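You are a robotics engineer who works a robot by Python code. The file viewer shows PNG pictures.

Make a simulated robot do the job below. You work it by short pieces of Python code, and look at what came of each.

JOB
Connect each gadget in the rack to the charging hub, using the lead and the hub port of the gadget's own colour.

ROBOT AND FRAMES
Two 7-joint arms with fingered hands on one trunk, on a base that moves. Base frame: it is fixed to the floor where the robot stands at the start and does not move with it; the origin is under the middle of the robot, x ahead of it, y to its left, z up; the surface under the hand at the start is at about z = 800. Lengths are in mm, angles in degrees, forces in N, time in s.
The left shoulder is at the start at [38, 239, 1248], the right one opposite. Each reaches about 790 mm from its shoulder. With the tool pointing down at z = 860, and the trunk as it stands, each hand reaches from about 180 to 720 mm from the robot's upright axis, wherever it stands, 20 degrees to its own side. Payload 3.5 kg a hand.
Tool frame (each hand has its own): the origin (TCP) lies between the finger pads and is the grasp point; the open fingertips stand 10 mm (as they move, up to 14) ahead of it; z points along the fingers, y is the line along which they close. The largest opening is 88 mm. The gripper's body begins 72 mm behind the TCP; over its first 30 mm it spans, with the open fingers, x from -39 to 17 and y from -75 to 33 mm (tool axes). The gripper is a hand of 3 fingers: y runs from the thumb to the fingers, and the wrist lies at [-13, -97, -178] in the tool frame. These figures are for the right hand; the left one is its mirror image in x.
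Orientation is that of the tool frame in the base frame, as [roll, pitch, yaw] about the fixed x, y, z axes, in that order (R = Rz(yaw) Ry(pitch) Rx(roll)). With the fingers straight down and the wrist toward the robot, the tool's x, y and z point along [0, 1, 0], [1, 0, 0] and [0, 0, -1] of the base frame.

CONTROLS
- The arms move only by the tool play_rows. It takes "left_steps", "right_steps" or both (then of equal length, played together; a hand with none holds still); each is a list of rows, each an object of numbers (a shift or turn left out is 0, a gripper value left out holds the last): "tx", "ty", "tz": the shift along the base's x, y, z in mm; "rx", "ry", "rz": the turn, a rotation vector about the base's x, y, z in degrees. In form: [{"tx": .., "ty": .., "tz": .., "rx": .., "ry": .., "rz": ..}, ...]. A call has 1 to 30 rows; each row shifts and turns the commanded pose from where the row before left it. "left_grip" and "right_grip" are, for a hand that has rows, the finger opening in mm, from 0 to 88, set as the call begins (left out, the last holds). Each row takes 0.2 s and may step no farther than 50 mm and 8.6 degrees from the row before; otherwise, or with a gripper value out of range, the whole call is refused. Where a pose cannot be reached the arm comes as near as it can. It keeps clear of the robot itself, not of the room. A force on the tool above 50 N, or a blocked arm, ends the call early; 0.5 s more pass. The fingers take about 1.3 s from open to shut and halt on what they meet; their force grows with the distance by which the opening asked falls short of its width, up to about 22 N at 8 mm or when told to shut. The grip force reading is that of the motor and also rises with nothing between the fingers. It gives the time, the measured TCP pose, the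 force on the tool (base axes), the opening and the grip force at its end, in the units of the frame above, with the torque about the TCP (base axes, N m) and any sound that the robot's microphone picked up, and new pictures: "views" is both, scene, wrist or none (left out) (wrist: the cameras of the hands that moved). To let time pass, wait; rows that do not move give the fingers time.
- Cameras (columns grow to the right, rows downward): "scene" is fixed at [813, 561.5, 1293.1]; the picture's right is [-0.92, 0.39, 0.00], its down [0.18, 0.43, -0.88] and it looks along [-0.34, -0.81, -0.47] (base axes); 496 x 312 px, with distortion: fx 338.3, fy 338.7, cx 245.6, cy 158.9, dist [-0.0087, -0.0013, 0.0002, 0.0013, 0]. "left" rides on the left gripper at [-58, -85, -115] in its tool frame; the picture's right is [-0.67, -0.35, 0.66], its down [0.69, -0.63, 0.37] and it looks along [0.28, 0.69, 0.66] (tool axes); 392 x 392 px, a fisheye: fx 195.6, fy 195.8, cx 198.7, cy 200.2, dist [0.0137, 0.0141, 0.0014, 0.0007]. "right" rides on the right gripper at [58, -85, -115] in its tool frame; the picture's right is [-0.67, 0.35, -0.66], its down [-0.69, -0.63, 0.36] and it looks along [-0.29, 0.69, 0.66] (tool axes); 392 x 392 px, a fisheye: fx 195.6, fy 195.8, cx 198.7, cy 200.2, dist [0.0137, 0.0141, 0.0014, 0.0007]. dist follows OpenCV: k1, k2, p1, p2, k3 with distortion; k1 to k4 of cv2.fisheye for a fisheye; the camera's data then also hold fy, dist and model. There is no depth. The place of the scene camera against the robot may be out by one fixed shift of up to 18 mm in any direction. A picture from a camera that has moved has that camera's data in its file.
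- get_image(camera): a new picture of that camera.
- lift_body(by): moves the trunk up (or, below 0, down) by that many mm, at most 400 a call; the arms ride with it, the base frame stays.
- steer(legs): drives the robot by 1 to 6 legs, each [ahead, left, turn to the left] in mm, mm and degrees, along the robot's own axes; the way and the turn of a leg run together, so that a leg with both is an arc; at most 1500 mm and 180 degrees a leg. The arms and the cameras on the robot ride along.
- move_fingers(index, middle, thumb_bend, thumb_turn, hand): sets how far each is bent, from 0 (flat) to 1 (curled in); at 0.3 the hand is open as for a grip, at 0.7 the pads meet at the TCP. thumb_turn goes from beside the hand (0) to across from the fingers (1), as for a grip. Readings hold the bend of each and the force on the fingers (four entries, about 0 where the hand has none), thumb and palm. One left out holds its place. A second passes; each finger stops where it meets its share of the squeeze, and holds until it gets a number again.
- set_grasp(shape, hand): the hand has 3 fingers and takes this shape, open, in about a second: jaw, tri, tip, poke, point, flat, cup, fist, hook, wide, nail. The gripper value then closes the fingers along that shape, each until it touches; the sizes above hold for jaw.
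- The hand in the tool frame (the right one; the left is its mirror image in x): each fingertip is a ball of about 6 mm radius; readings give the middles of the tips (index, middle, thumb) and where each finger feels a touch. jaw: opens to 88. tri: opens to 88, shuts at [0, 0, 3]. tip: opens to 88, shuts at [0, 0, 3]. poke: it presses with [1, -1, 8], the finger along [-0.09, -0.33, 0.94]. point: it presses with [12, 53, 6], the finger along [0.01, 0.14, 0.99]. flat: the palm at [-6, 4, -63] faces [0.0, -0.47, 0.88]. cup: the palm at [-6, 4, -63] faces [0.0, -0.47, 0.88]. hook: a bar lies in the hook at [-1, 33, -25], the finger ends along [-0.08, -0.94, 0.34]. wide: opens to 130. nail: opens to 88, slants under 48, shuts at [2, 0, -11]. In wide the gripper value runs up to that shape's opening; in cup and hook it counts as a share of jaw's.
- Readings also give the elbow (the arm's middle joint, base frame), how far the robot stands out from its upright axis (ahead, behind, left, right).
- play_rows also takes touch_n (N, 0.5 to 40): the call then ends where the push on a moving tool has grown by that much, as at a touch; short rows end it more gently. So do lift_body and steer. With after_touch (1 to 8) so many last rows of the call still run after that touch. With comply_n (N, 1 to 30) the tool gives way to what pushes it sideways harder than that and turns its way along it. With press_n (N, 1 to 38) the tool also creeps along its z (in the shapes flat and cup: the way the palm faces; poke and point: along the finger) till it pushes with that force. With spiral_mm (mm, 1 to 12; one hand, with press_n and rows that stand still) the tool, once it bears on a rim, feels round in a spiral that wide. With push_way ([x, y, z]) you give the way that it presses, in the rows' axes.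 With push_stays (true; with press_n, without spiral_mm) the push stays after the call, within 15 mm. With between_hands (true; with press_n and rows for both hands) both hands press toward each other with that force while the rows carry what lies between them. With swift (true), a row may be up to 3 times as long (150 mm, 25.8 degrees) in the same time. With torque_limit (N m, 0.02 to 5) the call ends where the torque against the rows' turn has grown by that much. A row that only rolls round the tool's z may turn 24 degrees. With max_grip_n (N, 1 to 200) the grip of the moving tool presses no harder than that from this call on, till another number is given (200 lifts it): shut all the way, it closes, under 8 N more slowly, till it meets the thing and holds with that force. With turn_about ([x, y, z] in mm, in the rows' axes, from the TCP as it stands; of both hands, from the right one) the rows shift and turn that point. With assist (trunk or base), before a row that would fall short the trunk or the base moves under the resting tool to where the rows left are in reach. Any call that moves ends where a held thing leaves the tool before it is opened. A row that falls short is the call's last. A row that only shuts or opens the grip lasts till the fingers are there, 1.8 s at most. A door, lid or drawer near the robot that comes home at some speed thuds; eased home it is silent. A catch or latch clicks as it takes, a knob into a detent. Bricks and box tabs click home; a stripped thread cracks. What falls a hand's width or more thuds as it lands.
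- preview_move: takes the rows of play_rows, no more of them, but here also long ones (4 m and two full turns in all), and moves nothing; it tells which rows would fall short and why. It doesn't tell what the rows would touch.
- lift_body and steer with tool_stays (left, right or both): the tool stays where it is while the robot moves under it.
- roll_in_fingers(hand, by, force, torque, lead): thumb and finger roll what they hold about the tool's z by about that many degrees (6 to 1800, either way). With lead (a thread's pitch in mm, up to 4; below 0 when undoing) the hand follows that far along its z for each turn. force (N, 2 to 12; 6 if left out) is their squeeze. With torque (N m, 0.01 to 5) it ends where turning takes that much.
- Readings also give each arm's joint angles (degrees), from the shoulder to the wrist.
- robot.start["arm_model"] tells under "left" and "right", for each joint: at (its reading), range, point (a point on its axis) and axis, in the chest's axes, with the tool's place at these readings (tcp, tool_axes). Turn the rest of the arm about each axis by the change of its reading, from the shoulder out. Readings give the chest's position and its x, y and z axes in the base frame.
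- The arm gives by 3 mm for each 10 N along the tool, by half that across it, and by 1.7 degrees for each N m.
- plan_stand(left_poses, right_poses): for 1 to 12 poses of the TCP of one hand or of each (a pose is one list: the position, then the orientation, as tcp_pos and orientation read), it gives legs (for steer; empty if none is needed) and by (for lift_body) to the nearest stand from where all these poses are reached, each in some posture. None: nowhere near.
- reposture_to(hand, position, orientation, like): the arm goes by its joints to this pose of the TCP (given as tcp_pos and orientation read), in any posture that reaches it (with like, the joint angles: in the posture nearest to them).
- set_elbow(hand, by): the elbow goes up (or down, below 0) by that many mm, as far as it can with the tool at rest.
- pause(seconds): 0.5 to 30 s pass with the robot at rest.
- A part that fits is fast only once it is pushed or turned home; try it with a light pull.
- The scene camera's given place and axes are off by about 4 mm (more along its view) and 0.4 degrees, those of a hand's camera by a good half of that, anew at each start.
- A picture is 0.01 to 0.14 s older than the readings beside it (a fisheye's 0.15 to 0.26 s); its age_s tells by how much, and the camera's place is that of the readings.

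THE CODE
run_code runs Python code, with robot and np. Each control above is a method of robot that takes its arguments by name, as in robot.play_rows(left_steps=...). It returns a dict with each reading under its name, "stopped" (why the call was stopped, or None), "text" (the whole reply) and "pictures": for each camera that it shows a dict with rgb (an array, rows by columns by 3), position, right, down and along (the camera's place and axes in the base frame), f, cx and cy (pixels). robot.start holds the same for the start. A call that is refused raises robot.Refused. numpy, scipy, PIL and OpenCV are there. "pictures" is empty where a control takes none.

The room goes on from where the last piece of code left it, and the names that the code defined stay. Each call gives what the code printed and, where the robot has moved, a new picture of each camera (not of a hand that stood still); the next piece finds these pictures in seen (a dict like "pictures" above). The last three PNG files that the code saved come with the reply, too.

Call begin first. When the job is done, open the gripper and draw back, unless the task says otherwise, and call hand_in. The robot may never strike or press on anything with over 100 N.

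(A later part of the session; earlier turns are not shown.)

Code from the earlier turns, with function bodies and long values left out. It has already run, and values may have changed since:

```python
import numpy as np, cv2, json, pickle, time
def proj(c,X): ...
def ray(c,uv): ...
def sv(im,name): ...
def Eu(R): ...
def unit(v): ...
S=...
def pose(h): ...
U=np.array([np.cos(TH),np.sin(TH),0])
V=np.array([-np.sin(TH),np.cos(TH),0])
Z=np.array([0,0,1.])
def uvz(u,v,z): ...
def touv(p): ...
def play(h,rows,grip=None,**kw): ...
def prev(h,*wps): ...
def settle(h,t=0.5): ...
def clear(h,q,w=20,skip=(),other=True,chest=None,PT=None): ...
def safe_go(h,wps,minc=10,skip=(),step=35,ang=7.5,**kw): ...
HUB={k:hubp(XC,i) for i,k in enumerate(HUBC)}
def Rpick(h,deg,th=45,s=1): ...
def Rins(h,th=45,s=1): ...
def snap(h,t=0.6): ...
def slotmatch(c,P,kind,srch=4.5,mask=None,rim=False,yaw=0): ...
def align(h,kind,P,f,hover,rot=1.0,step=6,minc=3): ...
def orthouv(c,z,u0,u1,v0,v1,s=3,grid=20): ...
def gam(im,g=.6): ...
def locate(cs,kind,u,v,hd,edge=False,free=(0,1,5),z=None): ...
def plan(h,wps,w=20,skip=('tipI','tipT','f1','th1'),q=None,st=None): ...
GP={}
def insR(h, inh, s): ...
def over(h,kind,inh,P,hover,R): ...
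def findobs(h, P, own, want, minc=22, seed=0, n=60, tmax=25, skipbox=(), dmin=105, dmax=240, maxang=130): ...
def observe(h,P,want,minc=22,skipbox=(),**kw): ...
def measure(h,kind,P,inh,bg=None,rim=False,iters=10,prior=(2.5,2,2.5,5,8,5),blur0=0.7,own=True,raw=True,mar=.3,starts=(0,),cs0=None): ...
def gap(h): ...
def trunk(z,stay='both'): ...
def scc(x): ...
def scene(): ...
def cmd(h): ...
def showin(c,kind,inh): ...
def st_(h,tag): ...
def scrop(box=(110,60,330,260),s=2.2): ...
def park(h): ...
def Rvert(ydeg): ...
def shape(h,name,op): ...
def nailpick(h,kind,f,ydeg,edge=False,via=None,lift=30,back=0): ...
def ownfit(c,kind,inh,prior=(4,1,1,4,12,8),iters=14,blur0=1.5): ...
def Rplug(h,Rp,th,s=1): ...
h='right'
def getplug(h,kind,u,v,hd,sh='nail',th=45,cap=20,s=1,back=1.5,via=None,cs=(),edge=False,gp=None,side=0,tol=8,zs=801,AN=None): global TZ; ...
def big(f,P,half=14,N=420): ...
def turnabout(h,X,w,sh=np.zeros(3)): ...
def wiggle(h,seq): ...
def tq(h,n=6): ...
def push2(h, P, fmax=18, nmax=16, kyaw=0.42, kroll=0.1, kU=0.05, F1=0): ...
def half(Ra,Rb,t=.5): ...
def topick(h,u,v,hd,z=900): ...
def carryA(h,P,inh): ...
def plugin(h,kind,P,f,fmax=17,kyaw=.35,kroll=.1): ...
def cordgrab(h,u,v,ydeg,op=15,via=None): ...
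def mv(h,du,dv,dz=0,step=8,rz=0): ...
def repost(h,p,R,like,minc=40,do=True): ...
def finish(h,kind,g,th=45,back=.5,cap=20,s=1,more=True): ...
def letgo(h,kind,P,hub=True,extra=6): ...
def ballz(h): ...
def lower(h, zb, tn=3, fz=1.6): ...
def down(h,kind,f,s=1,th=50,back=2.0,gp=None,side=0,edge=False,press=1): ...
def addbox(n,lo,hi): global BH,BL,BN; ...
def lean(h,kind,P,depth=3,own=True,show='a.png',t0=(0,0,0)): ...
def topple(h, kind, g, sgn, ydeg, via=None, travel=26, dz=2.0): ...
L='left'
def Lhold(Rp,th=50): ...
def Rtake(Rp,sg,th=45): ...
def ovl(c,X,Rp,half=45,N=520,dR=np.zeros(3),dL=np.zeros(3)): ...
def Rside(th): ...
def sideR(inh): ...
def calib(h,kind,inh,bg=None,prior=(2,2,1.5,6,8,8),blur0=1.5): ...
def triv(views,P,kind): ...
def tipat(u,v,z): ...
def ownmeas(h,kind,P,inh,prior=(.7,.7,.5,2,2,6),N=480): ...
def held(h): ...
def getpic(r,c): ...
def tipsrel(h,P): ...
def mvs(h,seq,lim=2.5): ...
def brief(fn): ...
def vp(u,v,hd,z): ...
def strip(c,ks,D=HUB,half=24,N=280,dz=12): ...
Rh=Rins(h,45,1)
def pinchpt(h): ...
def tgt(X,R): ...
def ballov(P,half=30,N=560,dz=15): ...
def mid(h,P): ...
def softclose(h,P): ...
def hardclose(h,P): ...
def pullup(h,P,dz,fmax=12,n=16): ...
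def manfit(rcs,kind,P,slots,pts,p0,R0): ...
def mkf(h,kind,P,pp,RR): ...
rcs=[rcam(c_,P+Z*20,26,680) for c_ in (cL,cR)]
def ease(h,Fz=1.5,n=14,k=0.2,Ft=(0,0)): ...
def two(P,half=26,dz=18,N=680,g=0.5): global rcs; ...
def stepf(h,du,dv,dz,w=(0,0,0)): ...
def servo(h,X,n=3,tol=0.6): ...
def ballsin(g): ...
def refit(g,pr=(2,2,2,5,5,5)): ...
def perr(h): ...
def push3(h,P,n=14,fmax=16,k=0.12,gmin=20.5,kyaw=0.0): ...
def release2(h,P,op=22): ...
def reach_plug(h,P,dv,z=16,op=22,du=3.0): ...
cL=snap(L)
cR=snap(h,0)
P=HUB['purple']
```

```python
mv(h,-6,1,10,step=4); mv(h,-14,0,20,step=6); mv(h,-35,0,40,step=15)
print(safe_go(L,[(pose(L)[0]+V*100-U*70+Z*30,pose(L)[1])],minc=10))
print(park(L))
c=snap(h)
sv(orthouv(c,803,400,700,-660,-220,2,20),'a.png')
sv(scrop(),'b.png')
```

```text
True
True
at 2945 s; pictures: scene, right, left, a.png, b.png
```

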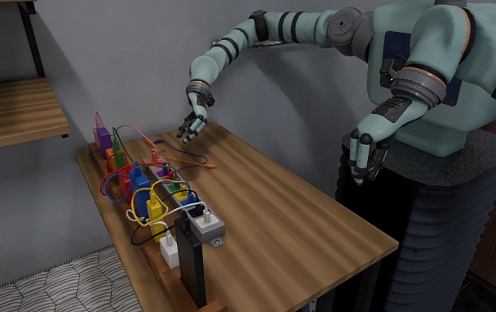

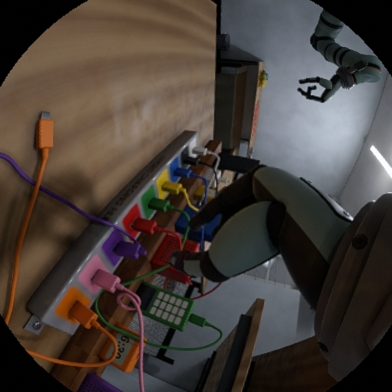

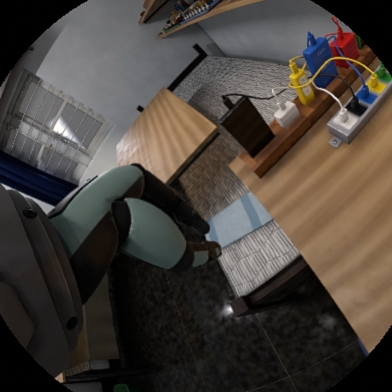

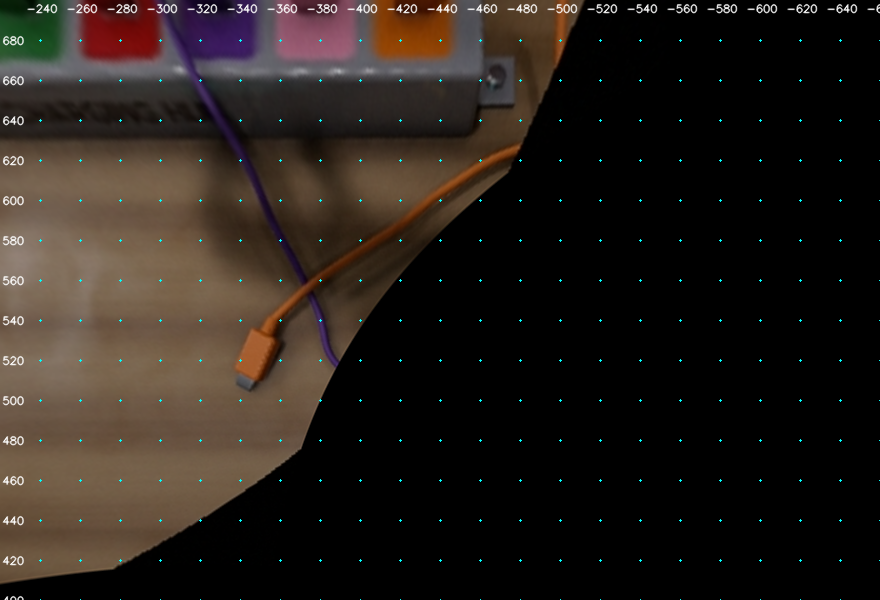

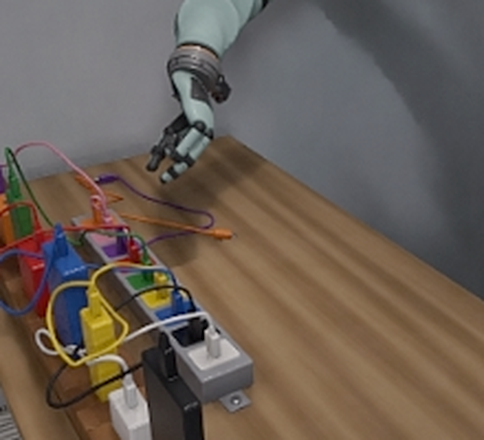

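```python
c0=c
shape(h,'nail',24)
trunk(1225)
wp=[(uvz(560,-350,920),half(cmd(h)[1],Rvert(60))),(uvz(535,-325,865),Rvert(60))]
plan(h,wp+[(uvz(523,-349,797),Rvert(60)),(uvz(550,-310,810),Rvert(-15))])
print(safe_go(h,wp,minc=15))
c1=snap(h)
gC=locate([c0,c1],'C',523,-349,157)
sv(gam(gC['im']),'p.png')
sv(orthouv(c1,803,400,700,-660,-220,2,20),'a.png')
```

```text
trunk None [72.8, 11.9, 1223.2]
[ 46  85 -66  98 -61  31  84] 0.0 (68.6, 'fore1.00', 'bar') el [ 235. -519. 1213.]
[ 53  77 -78  92 -67  37 110] 0.0 (85.0, 'f2', 'table') el [ 270. -502. 1195.]
[ 43  71 -74  81 -61  36  96] 0.0 (17.0, 'f2', 'table') el [ 265. -495. 1150.]
[  92   52 -143  102   26  -48  158] 0.4 (18.2, 'f2', 'table') el [ 394. -386. 1255.]
every row is in reach
True
plug [ 523.2 -349.8  804. ] head 156.3 sd [0.5 0.5 0.5] sc [16.4 19.1] off 1.5 step 0.08
at 2953 s; pictures: scene, right, p.png, a.png
```

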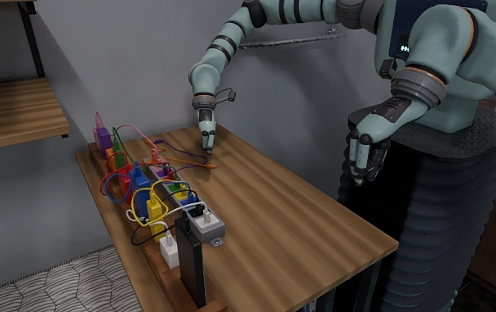

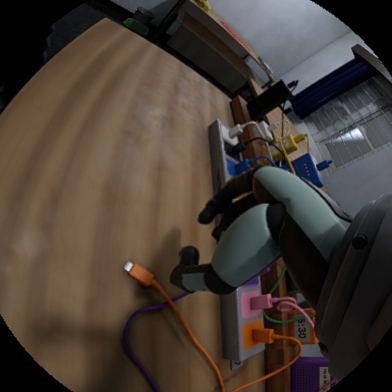

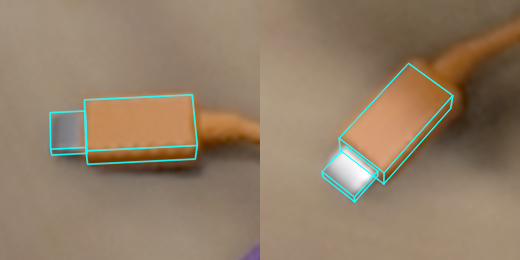

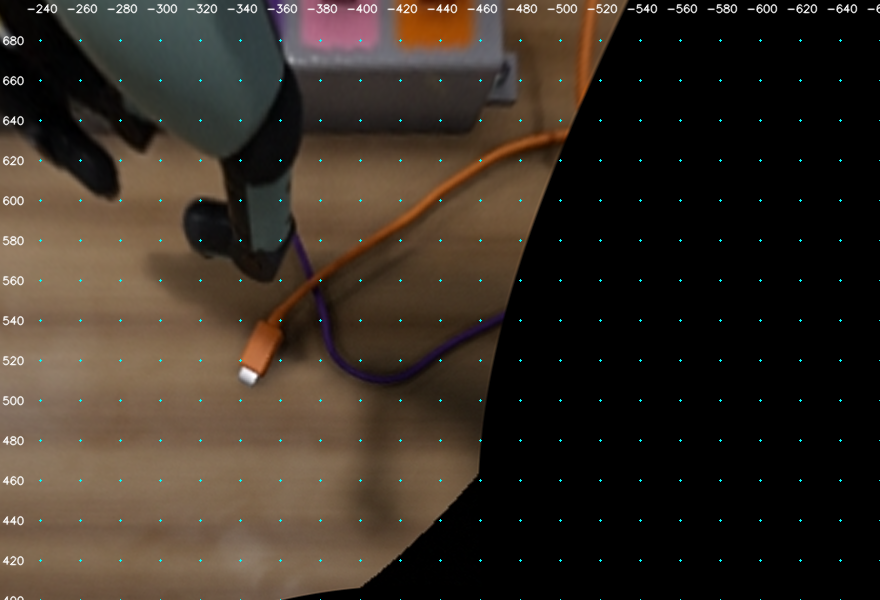

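```python
print(safe_go(h,[(uvz(520,-280,980),Rvert(45))],minc=15))
print(repost(h,uvz(515,-270,985),Rvert(35),[20,45,-25,120,55,-85,35]))
print(S.r['right_joint angles'])
plan(h,[(uvz(530,-335,865),Rvert(60)),(uvz(523,-349,797),Rvert(60)),(uvz(550,-310,810),Rvert(-15))])
```

```text
True
repost [ 20.  60. -12. 120.  89. -84.  29.] 0.0 (65.9, 'fore1.00', 'bar')
None [ 21.  63. -14. 120.  89. -81.  29.]
True
[21.1, 63.0, -14.3, 120.3, 88.7, -81.1, 29.3]
[ 18  53 -14  89 106 -79 -30] 0.0 (67.9, 'fore1.00', 'bar') el [ 209. -469. 1053.]
[ 16  47 -14  79 103 -75 -42] 0.0 (17.0, 'f2', 'table') el [ 203. -448. 1026.]
[ 10  26  -9 101  32 -83  56] 0.0 (18.2, 'f2', 'table') el [ 175. -362.  956.]
every row is in reach
at 2958 s; pictures: scene, right
```

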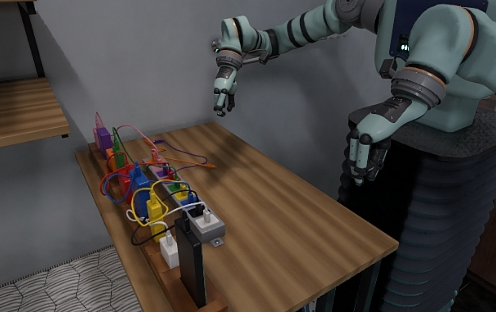

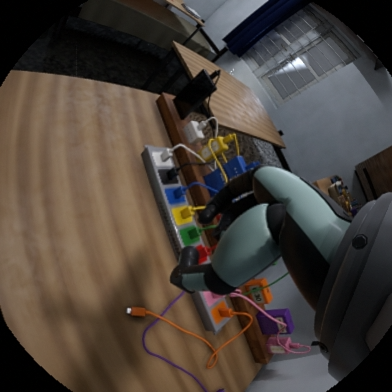

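```python
print(safe_go(h,[(uvz(528,-335,850),Rvert(61))],minc=15))
c2=snap(h)
gC=locate([c0,c1,c2],'C',523,-349,157,free=(0,1,2,4,5))
sv(gam(gC['im']),'p.png')
ok=nailpick(h,'C',gC,61,lift=14,back=-0.5)
print(ok,gap(h))
```

```text
True
plug [ 521.9 -351.5  809.2] head 151.7 sd [0.4 0.4 0.7 1.5 0.7] sc [15.4 20.7 16.1] off 0.9 step 0.37
  down gap 34.6 ff 1.0 0.0 Fz 1.0 ballz [5.1, 4.9] 
  closed gap 21.2 ff 8.3 6.2 Fz 2.0 ballz [3.6, 4.8] 
  lifted gap 22.2 ff 5.5 5.7 Fz -0.5 ballz [19.1, 19.4] 
True 22.200000000000003
at 2970 s; pictures: scene, right, p.png
```

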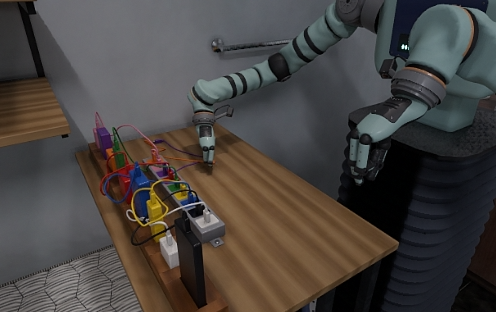

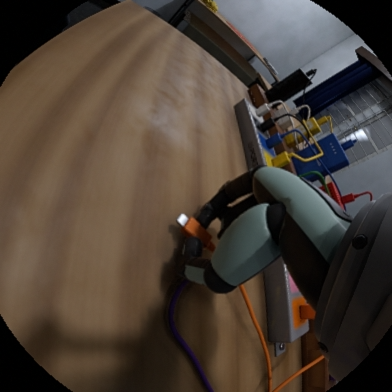

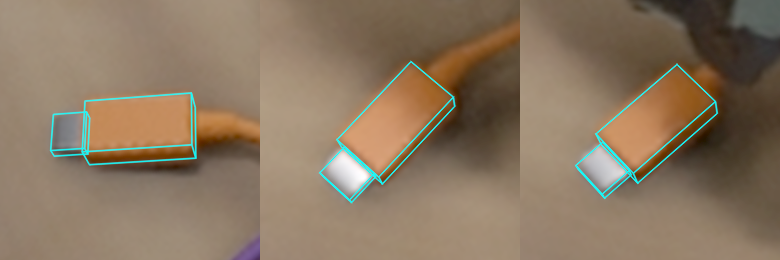

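```python
z0=touv(cmd(h)[0])[2]
wp=[(uvz(530,-325,z0),Rvert(30)),(uvz(545,-300,z0),Rvert(-5)),(uvz(550,-292,z0-2),Rvert(-18))]
print(safe_go(h,wp,minc=5,step=10,ang=6))
print(gap(h),S.r['right_finger forces'],S.r['right_ft_force'])
lower(h,6.0)
st_(h,'put')
play(h,[{}]*5,grip=22)
mv(h,0,0,25); mv(h,0,0,45,step=20)
c=snap(h)
sv(orthouv(c,803,440,700,-560,-200,2.4,20),'b.png')
```

```text
True
22.200000000000003 [5.5, 0.0, 0.0, 0.1, 5.5, 0.0] [0.4, 0.1, -0.8]
  put gap 21.2 ff 6.3 6.0 Fz -0.3 ballz [4.9, 5.9]
at 2981 s; pictures: scene, right, b.png
```

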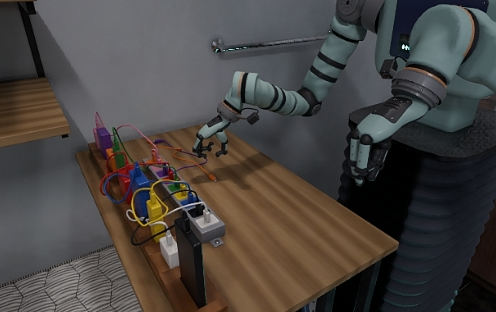

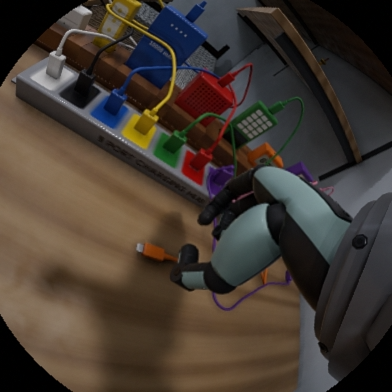

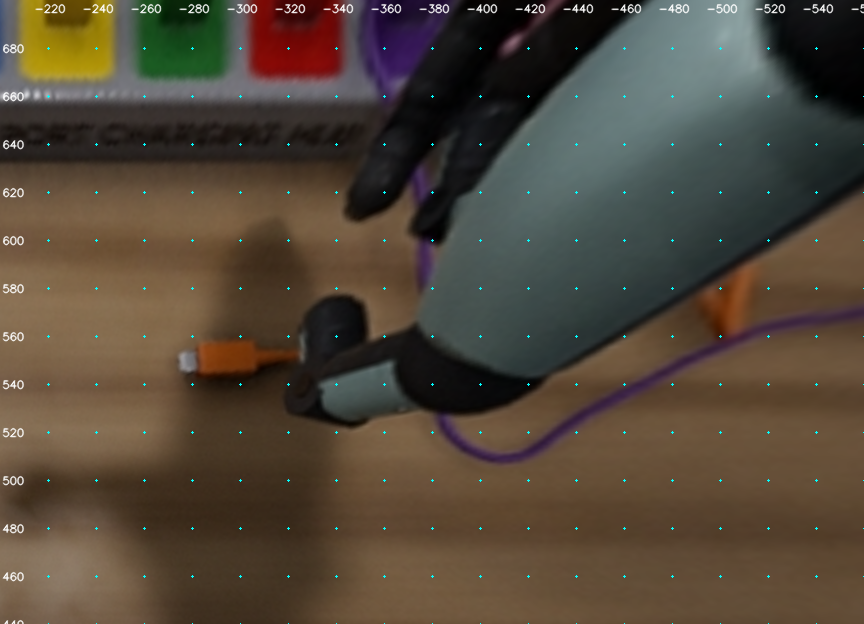

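```python
c0=c
R0=cmd(h)[1]
via=[(uvz(545,-300,900),half(R0,Rpick(h,50,45))),(uvz(545,-310,900),Rpick(h,55,45))]
plan(h,via+[(uvz(551,-310,880),Rpick(h,94,45)),(uvz(551,-290,815),Rpick(h,94,45))])
print(safe_go(h,via,minc=15))
c1=snap(h)
sv(orthouv(c1,803,440,700,-620,-220,2.2,20),'b.png')
```

```text
[  6  17   7 117  41 -90  65] 0.0 (79.8, 'f2', 'hub') el [ 154. -326.  938.]
[ -1  14  15 114  51 -69  61] 0.0 (104.3, 'f2', 'hub') el [ 117. -320.  934.]
[ 11  34   8  86 101 -77  20] 0.0 (71.9, 'f2', 'hub') el [ 180. -406.  983.]
[ 11  27   7  77  97 -73   9] 0.0 (24.9, 'f2', 'table') el [ 184. -374.  964.]
every row is in reach
True
at 2985 s; pictures: scene, right, b.png
```

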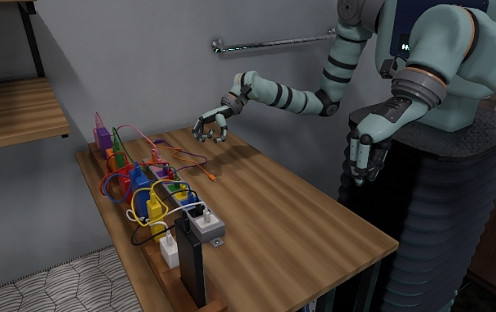

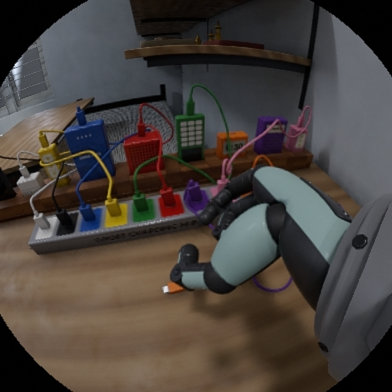

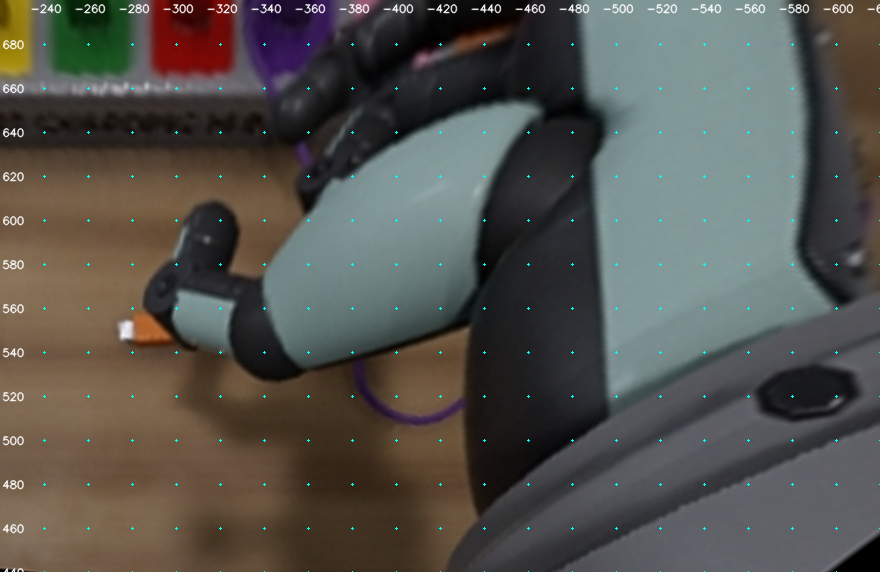

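```python
inh=getplug(h,'C',551,-294,94,back=0.5,cs=[c0])
print(held(h),gap(h),S.r['right_joint angles'])
```

```text
plug [ 549.4 -292.3  804. ] head 93.4 sd [0.3 0.3 0.2] sc [12.4 13.2 13.1] off 0.4 step 0.14
  down gap 35.6 ff 2.4 0.1 Fz 2.4 ballz [6.2, 6.8] 
  closed gap 21.8 ff 4.1 3.3 Fz 0.8 ballz [5.2, 6.7] 
  tight gap 19.8 ff 8.5 8.5 Fz 0.4 ballz [33.4, 31.2] 
in-hand change [-0.9  0.4 -0.1] [-1.8 -2.4  7.7] [18.7]
theta 42.7 inh [ 0.3 -4.1 -9.8] tips [[5.6, 6.2, -9.7], [1.3, -13.6, -10.7]]
True 19.8 [10.2, 27.4, 6.7, 80.8, 95.6, -72.4, 12.4]
at 3001 s; pictures: scene, right, p.png
```

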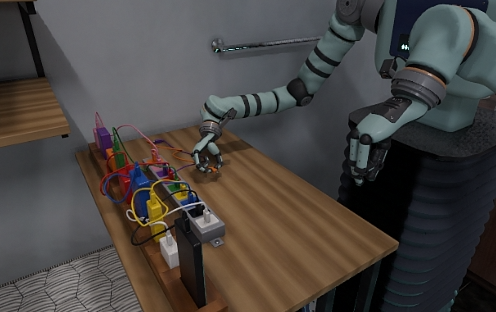

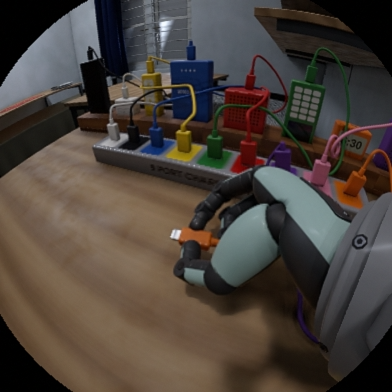

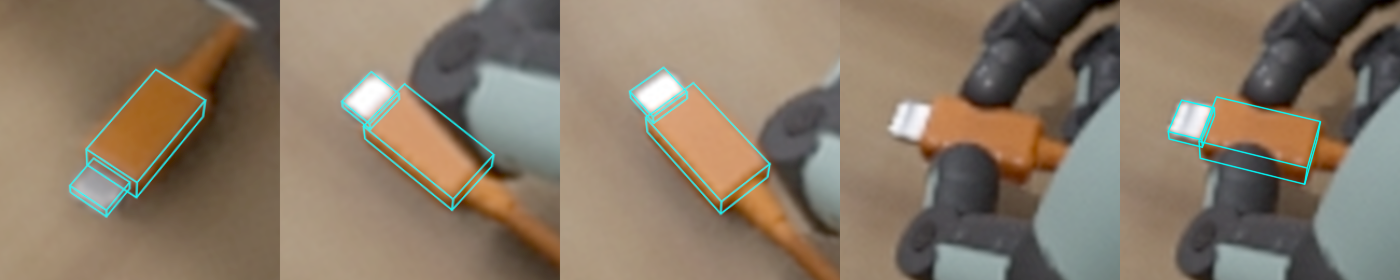

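```python
P=GP['orange']; print(touv(P))
Ri=insR(h,inh,1); print(Eu(Ri))
p0,R0=cmd(h)
Rb=Rpick(h,75,45)
wp=[(uvz(555,-320,885),R0),(uvz(575,-350,935),Rb),(uvz(590,-385,950),half(Rb,Ri)),(uvz(600,-400,960),Ri)]
plan(h,wp)
```

```text
[ 764.76 -438.8   881.95]
[168.69  46.72 179.83]
[ 12  35   9  85 102 -78  21] 0.0 (45.3, 'f2', 'hub') el [ 185. -411.  987.]
[  9  37  12  97  86 -70  43] 0.0 (87.3, 'f2', 'hub') el [ 168. -423.  991.]
[ 13  38  17  89 102 -74 -29] 0.5 (93.0, 'fore0.25', 'bar') el [ 190. -426. 1000.]
[ 17  37  20  84 112 -91 -87] 0.4 (87.2, 'fore0.25', 'bar') el [ 210. -423. 1005.]
every row is in reach
at 3001 s; pictures: scene
```

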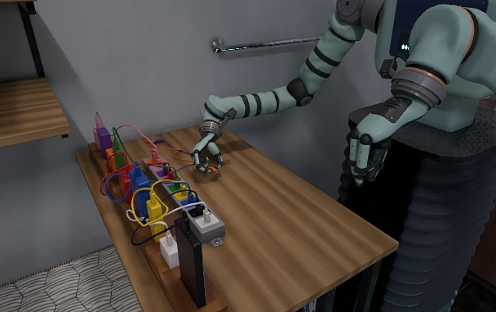

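```python
print(safe_go(h,wp,minc=15,step=20,ang=6))
print(held(h),gap(h),S.r['right_joint angles'],S.r['right_ft_force'])
c=snap(h)
inh=ownfit(c,'C',inh)
sv(showin(c,'C',inh),'p.png'); sv(scrop((70,70,270,230),3.2),'a.png')
Ri=insR(h,inh,1)
print(prev(h,(over(h,'C',inh,P,40,Ri),Ri),(over(h,'C',inh,P,-12,Ri),Ri)))
```

```text
True
True 20.6 [16.7, 37.3, 19.9, 85.4, 112.3, -90.5, -86.8] [0.3, 0.0, -0.6]
in-hand change [ 1.5 -0.5  0.6] [ -1.  -12.4  -2.5] [30.5]
right hand would fall short: row 3, 4 (row 3: the arm is stretched; short by 29.0 mm and 2.0 degrees; the last pose is in reach with the trunk moved by -150.0 mm; with assist the robot looks for a place from which the rows are in reach)
right fingertips at the last pose, as now bent (base frame): [[824.0, -293.0, 887.0], [798.0, -308.0, 916.0], [827.0, -313.0, 886.0]]
at 3008 s; pictures: scene, right, p.png, a.png
```

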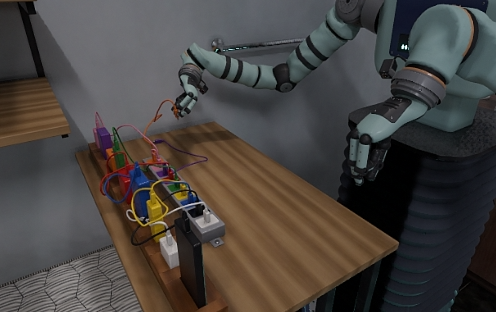

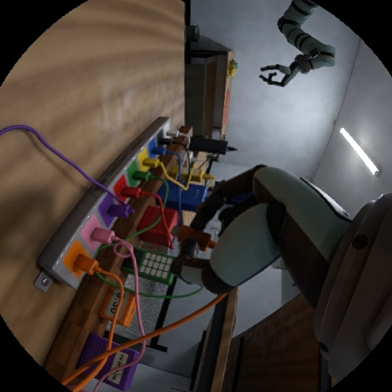

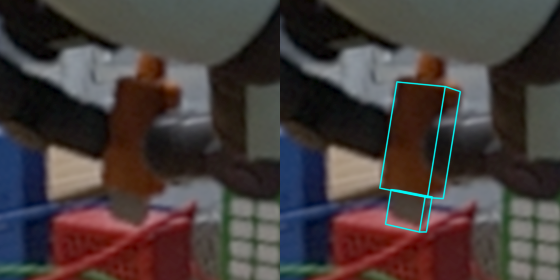

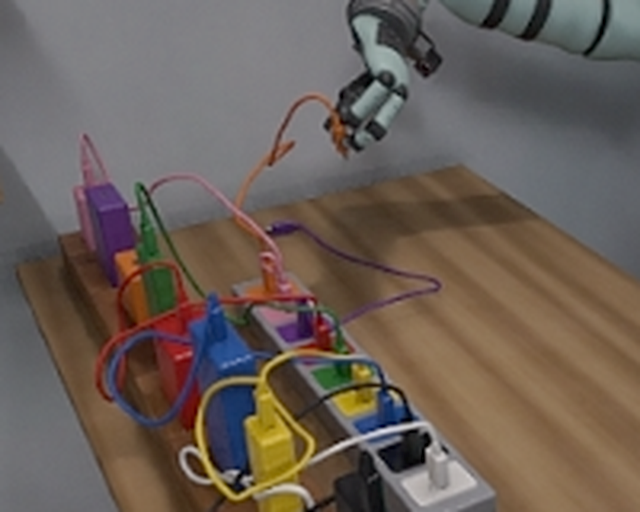

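```python
for z in (1150,1075):
    trunk(z)
    print(S.r['right_joint angles'],touv(S.r['right_elbow']),clear(h,S.r['right_joint angles'],15),held(h))
for th in (30,38,45):
    Rt=Rins(h,th,1)
    plan(h,[(uvz(680,-430,960),Rt),(uvz(764,-439,925),Rt),(uvz(770,-439,888),Rt)])
```

```text
trunk None [94.5, 14.9, 1148.4]
[18.3, 46.4, 23.0, 96.8, 118.5, -91.8, -73.0] [ 218.98 -458.36  952.9 ] (81.0, 'fore0.25', 'bar') True
trunk None [122.3, 20.2, 1070.2]
[20.5, 57.4, 29.2, 104.4, 126.7, -92.1, -62.0] [ 234.86 -493.88  914.1 ] (76.8, 'fore0.50', 'bar') True
[ 34  51  25  89 117 -92 -83] 0.0 (55.4, 'fore1.00', 'table') el [ 298. -464.  906.]
[ 51  47  19  62 110 -92 -99] 0.0 (25.4, 'f2', 'greenG') el [ 367. -429.  929.]
[  50   44   20   58  108  -90 -105] 0.0 (12.9, 'f2', 'orangeG') el [ 369. -420.  918.]
every row is in reach
[ 37  57  19  85 120 -95 -76] 0.0 (78.7, 'fore0.50', 'bar') el [ 306. -477.  933.]
[ 55  51  12  57 112 -95 -92] 0.0 (26.2, 'f2', 'greenG') el [ 378. -436.  955.]
[ 54  48  13  53 110 -93 -98] 0.0 (14.9, 'f2', 'greenG') el [ 380. -427.  943.]
every row is in reach
[ 41  61  13  81 124 -99 -71] 0.0 (74.9, 'fore0.50', 'bar') el [ 315. -484.  957.]
[ 61  53   6  51 115 -99 -87] 0.1 (27.0, 'f2', 'greenG') el [ 390. -436.  980.]
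[ 60  51   6  47 113 -96 -93] 0.5 (13.6, 'th2', 'purpleG') el [ 393. -428.  968.]
every row is in reach
at 3012 s; pictures: scene
```

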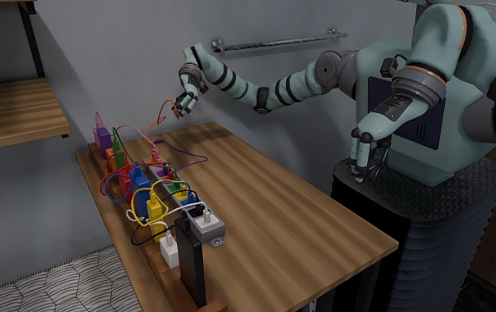

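```python
S.el=(.2,.4)
print(observe(L,P,(-.72,.62,.3),skipbox=(),dmax=260))
two(P-U*30,half=90,dz=20,N=680,g=0.65)
print([np.round(touv(rc['position']),0) for rc in rcs],[np.round(touv(rc['right']),2) for rc in rcs])
```

```text
no view 1
False
[array([-145.9,   46. ,   81.1]), array([-147.4,   25.4,   79.8])] 20.6 [8.6, 0.0, 0.0, 0.0, 8.8, 0.0] [0.1 0.3 0. ]
[array([ 455.,  108., 1152.]), array([ 474., -483.,  983.])] [array([-0.89, -0.46,  0.  ]), array([ 0.17, -0.99,  0.  ])]
at 3013 s; pictures: scene, a.png
```

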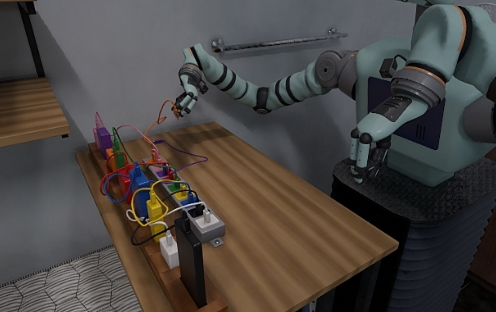

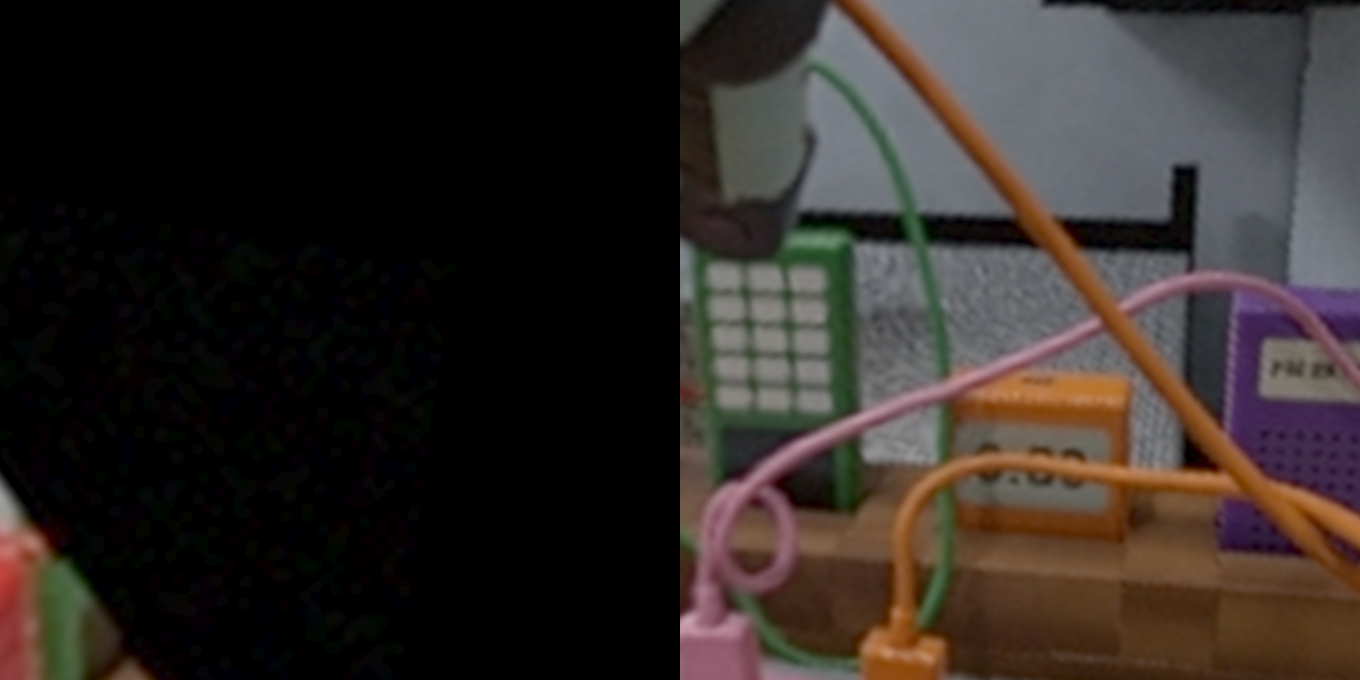

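```python
S.el=(.15,.45)
out=findobs(L,P,None,unit(np.array([-.72,.62,.3])),minc=22,skipbox=('orangeG',),dmin=200,dmax=340,tmax=20)
for o in out[:8]:
    print(round(o[0]),touv(o[1]).round(),o[4],round(o[5]),touv(o[6]).round(2))
print(len(out))
```

```text
104 [ 732. -308.  994.] (43.8, 'tipI', 'greenP') 266 [-0.68  0.63  0.37]
104 [ 707. -299.  967.] (45.1, 'tipI', 'redP') 270 [-0.77  0.52  0.36]
105 [ 723. -329. 1018.] (50.0, 'tipT', 'greenP') 266 [-0.68  0.63  0.37]
105 [ 726. -278. 1006.] (54.1, 'tipT', 'redP') 288 [-0.64  0.71  0.3 ]
106 [ 723. -292. 1020.] (65.7, 'tipT', 'redP') 286 [-0.66  0.65  0.37]
106 [ 757. -264. 1021.] (63.8, 'th1', 'blueP') 270 [-0.54  0.8   0.27]
107 [ 696. -324. 1017.] (68.8, 'tipT', 'greenP') 272 [-0.7   0.68  0.22]
108 [ 582. -322.  926.] (50.8, 'tipT', 'o:f1') 302 [-0.48  0.8   0.37]
61
at 3013 s; pictures: none, as the robot has not moved
```

```python
sc=getpic(robot.get_image(camera='scene'),'scene')
brief(scc); brief(scene)
poly=np.array([(140,185),(150,195),(165,225),(190,270),(215,300),(240,322)])/3.2+70-0.34
rc=rcs[1]
try:
    cs_=scene()
    print(type(cs_))
except Exception as e: print(e)
```

```text
scc (x) : dict sc0 C1 =>d; sc0 'position' [] x None 3 binary_slice + d 'position' =>None; camR sc0 C1 rv x 3 None binary_slice C1 @ unpack_sequence d 'right' =>None; d 'down' =>None; d 'along' =>None; d RET; 

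scene () : shot 'scene' C1 =>c; dict SC C1 =>('d', 'c'); 'rgb' [] d 'rgb' =>None; 'scene' d 'h' =>None; d RET; 

<class 'dict'>
at 3013 s; pictures: none, as the robot has not moved
```

```python
def cross(rc,uv,poly,sc):
    d=ray(rc,uv); best=None
    dense=np.vstack([np.linspace(poly[i],poly[i+1],30) for i in range(len(poly)-1)])
    for t in np.arange(120,340,1.0):
        X=rc['position']+d*t; q=proj(sc,X); e=np.min(np.linalg.norm(dense-q,axis=1))
        if best is None or e<best[0]: best=(e,X)
    return round(best[0],1),touv(best[1]).round()
for uv in [(135,66),(185,115),(230,215),(262,330),(266,450),(268,560)]:
    print('green',cross(rc,uv,poly,cs_))
polyp=np.array([(275,255),(250,225),(215,190),(185,177),(160,185),(150,210)])/3.2+70-0.34
for uv in [(130,440),(280,385),(430,315),(540,277),(630,320)]:
    print('pink',cross(rc,uv,polyp,cs_))
```

```text
green (np.float64(0.1), array([ 760., -377.,  971.]))
green (np.float64(0.0), array([ 753., -393.,  958.]))
green (np.float64(0.1), array([ 744., -407.,  933.]))
green (np.float64(0.3), array([ 735., -418.,  903.]))
green (np.float64(0.2), array([ 727., -420.,  872.]))
green (np.float64(0.2), array([ 714., -423.,  847.]))
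pink (np.float64(0.2), array([ 671., -404.,  897.]))
pink (np.float64(0.2), array([ 678., -436.,  909.]))
pink (np.float64(0.1), array([ 691., -466.,  922.]))
pink (np.float64(0.2), array([ 724., -490.,  924.]))
pink (np.float64(0.2), array([ 719., -511.,  915.]))
at 3013 s; pictures: none, as the robot has not moved
```

```python
Ri=insR(h,inh,1); print(Eu(Ri))
wp=[(uvz(660,-455,975),Ri),(over(h,'C',inh,P-V*28-U*20,50,Ri),Ri),(over(h,'C',inh,P-V*26,42,Ri),Ri),(over(h,'C',inh,P-V*3,38,Ri),Ri)]
plan(h,wp)
print(safe_go(h,wp,minc=8,step=12,ang=5))
print(held(h),gap(h),S.r['right_ft_force'])
c=snap(h)
inh=ownfit(c,'C',inh)
sv(showin(c,'C',inh),'p.png'); sv(scrop((70,70,270,230),3.2),'a.png')
```

```text
[169.14  59.41 179.22]
[ 32  53  30  87 123 -94 -81] 0.0 (64.2, 'fore1.00', 'table') el [ 284. -475.  910.]
[ 51  50  22  59 116 -94 -96] 0.0 (56.1, 'th2', 'purpleG') el [ 364. -441.  941.]
[  56   49   21   52  113  -93 -101] 0.0 (39.3, 'th2', 'purpleG') el [ 381. -431.  952.]
[ 53  47  20  59 112 -90 -98] 0.0 (27.8, 'f2', 'greenP') el [ 376. -426.  936.]
every row is in reach
True
True 20.4 [0.4, 0.5, 0.1]
in-hand change [-0.9  0.  -0.1] [0.6 5.8 0.9] [9.8]
at 3018 s; pictures: scene, right, p.png, a.png
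```

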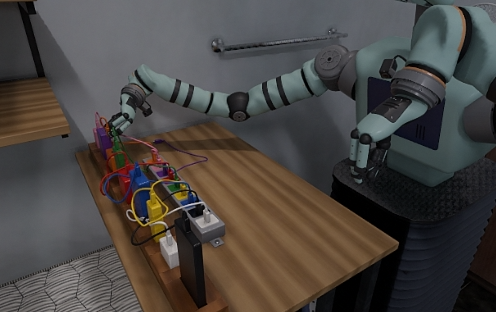

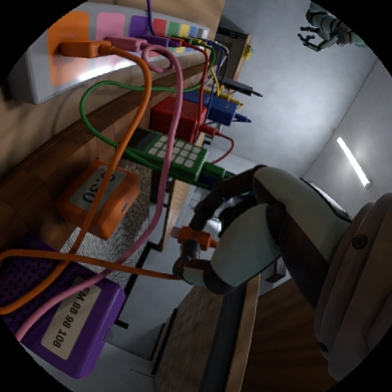

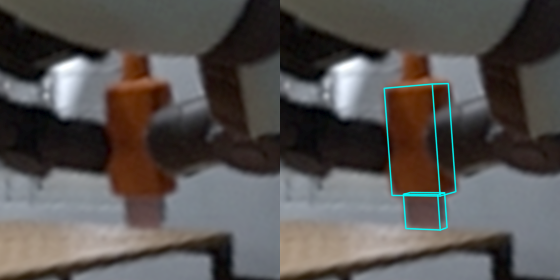

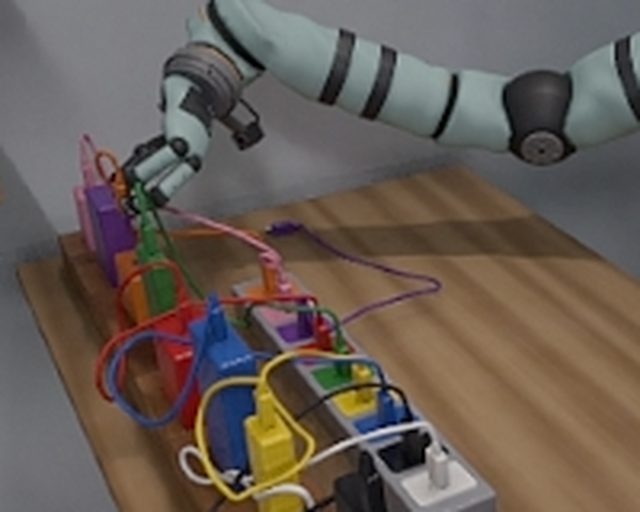

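```python
Ri=insR(h,inh,1)
print(safe_go(h,[(over(h,'C',inh,P-V*2,34,Ri),Ri)],minc=8,step=6,ang=3))
S.el=(.17,.42)
print(observe(L,P,(-.66,.68,.3),skipbox=('orangeG',),dmin=200,dmax=330,minc=28))
two(P,half=40,dz=22,N=680,g=0.65)
```

```text
True
view left True of 61 D 275 dir [-0.65  0.69  0.31] tcp [ 731. -280. 1014.] (57.7, 'tipT', 'redP')
True
[array([-1.5,  7.4, 49.8]), array([ -0.9, -13.5,  50.8])] 20.6 [9.1, 0.0, 0.0, 0.0, 9.1, 0.0] [ 0.6 -0.2  0. ]
at 3024 s; pictures: scene, right, left, a.png
```

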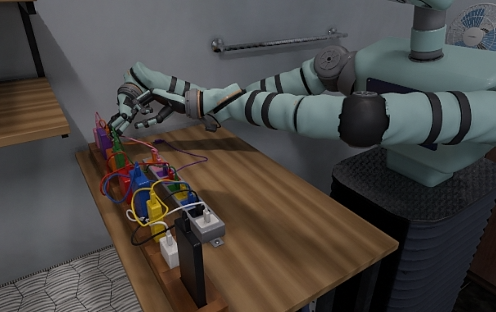

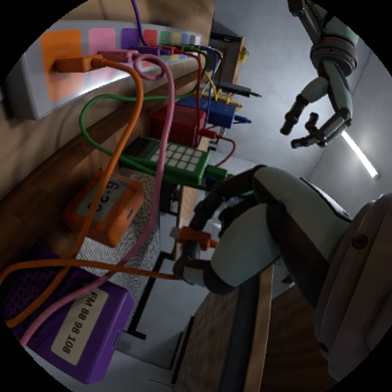

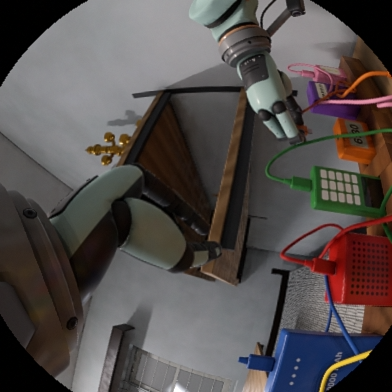

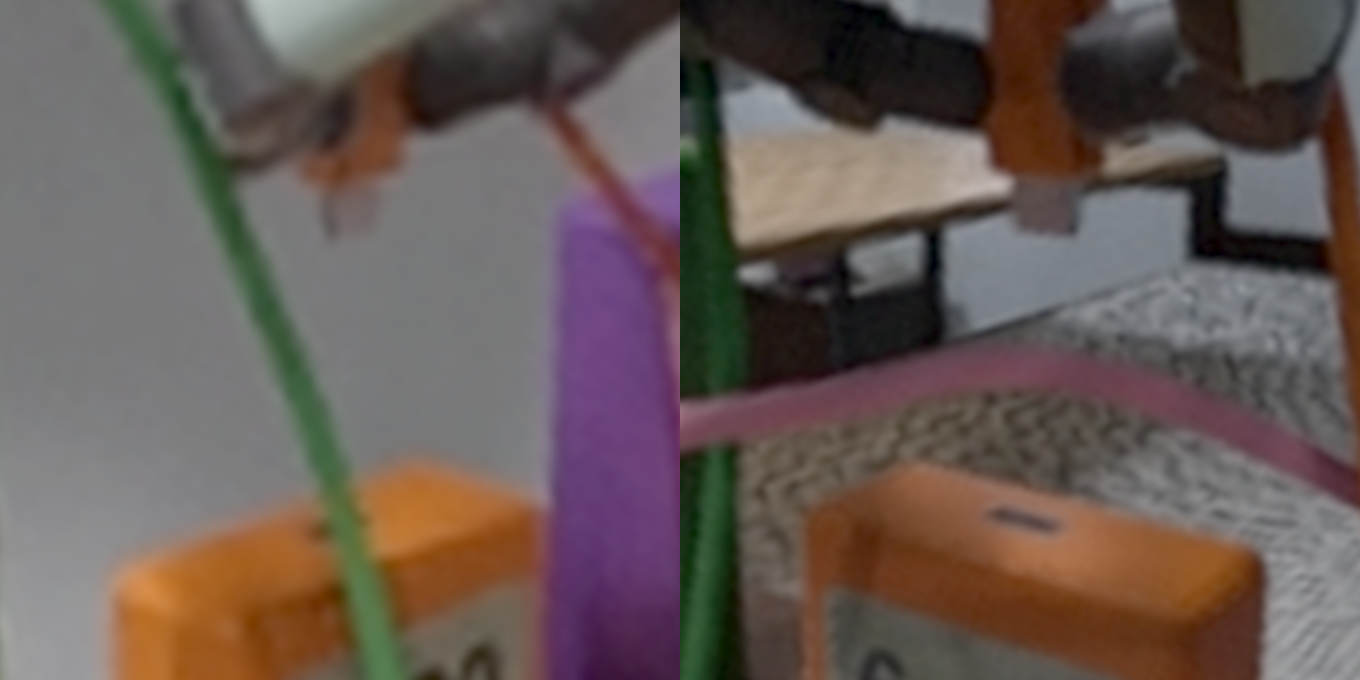

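```python
S.bg=snap(L,0)
cR=snap(h,0); m=slotmatch(cR,P,'C'); print(touv(m[0]),m[1])
print(safe_go(h,[(over(h,'C',inh,P-V*1,12,Ri),Ri)],minc=5,step=4,ang=3))
two(P,half=28,dz=14,N=680,g=0.65)
```

```text
[-0.15 -0.14 -0.49] 0.9082056879997253
True
[array([-3.6,  8.1, 27.1]), array([ -3. , -12.7,  28.1])] 20.6 [9.0, 0.0, 0.1, 0.1, 9.0, 0.0] [-0.2 -0.3 -0.3]
at 3026 s; pictures: scene, right, a.png
```

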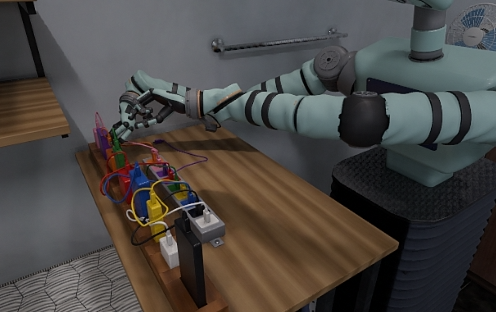

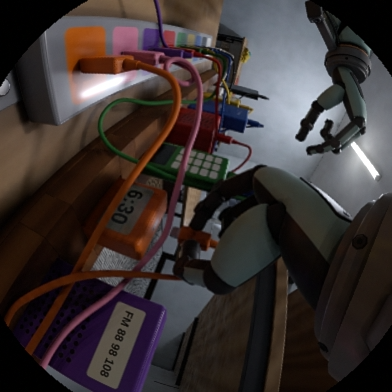

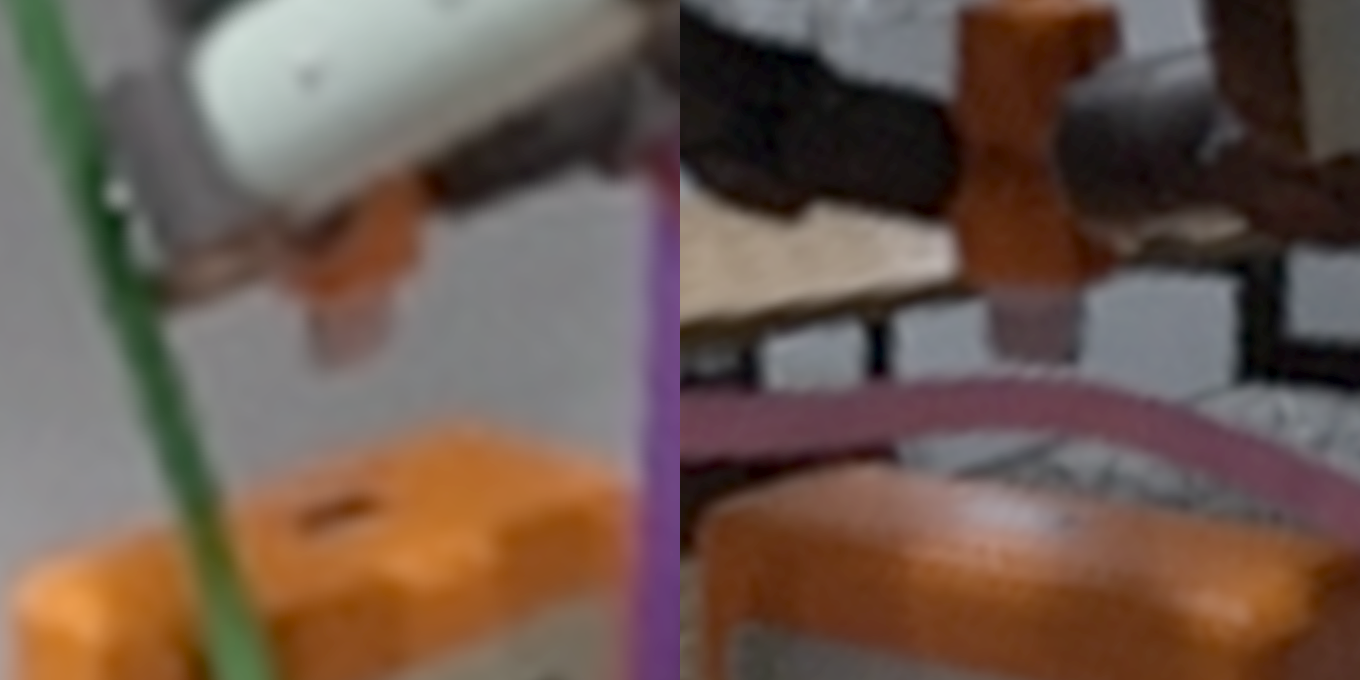

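```python
f=measure(h,'C',P,inh,bg=None,starts=(-6,0,6),prior=(1.5,1.5,1.5,4,6,4))
sv(f['im2'],'m.png'); big(f,P)
```

```text
starts [(-6, 0.2), (0, 0.2), (6, 0.29)]
tip-port [ 0.2 -1.6 12.9] tilt [-0.3  0.   1.3] anch [(1.1, 0.94), ('low', 0.61)] sd [0.4 0.6 0.6 2.4 1.9 1.3] sc [ 7.9 27.7] centre-ball [2.8 0.3 2.8]
at 3027 s; pictures: scene, m.png, b.png
```

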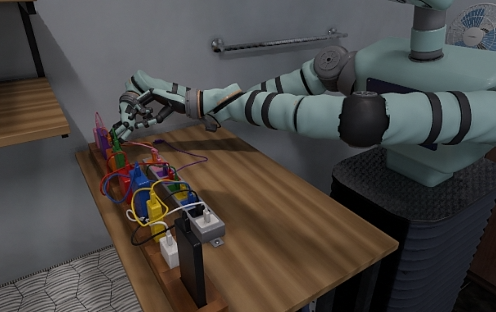

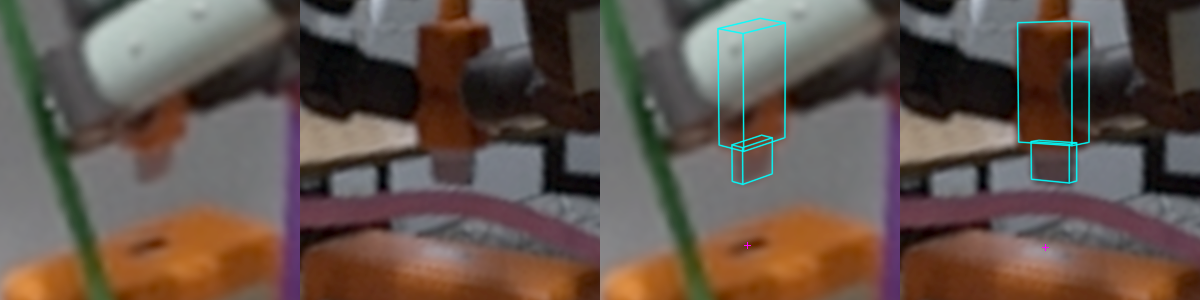

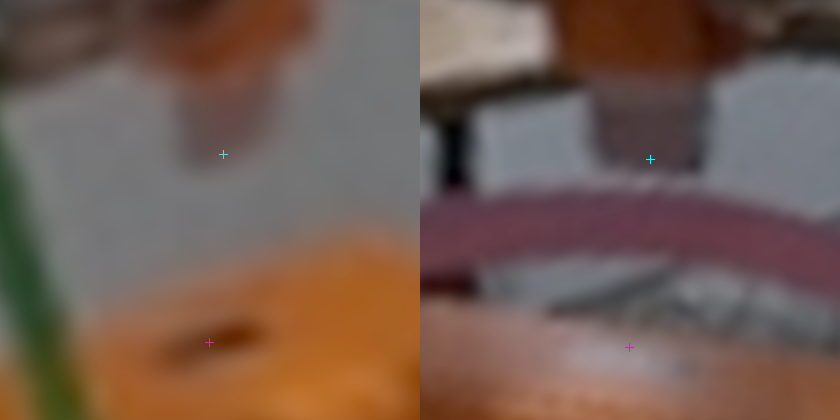

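```python
print(align(h,'C',P,f,4.0,rot=0.7,step=3))
settle(h,0.8)
f=measure(h,'C',P,f['inh'],bg=None,starts=(0,),prior=(1.0,1.0,1.0,3,3,3))
sv(f['im2'],'m.png'); big(f,P)
```

```text
True
tip-port [ 1.1 -1.2  3.7] tilt [-1.4  0.6  1.1] anch [(1.0, 0.97), ('low', 0.4)] sd [0.4 0.5 0.5 2.7 1.7 1.2] sc [ 9.2 21.9] centre-ball [2.8 0.3 2.6]
at 3030 s; pictures: scene, right, m.png, b.png
```

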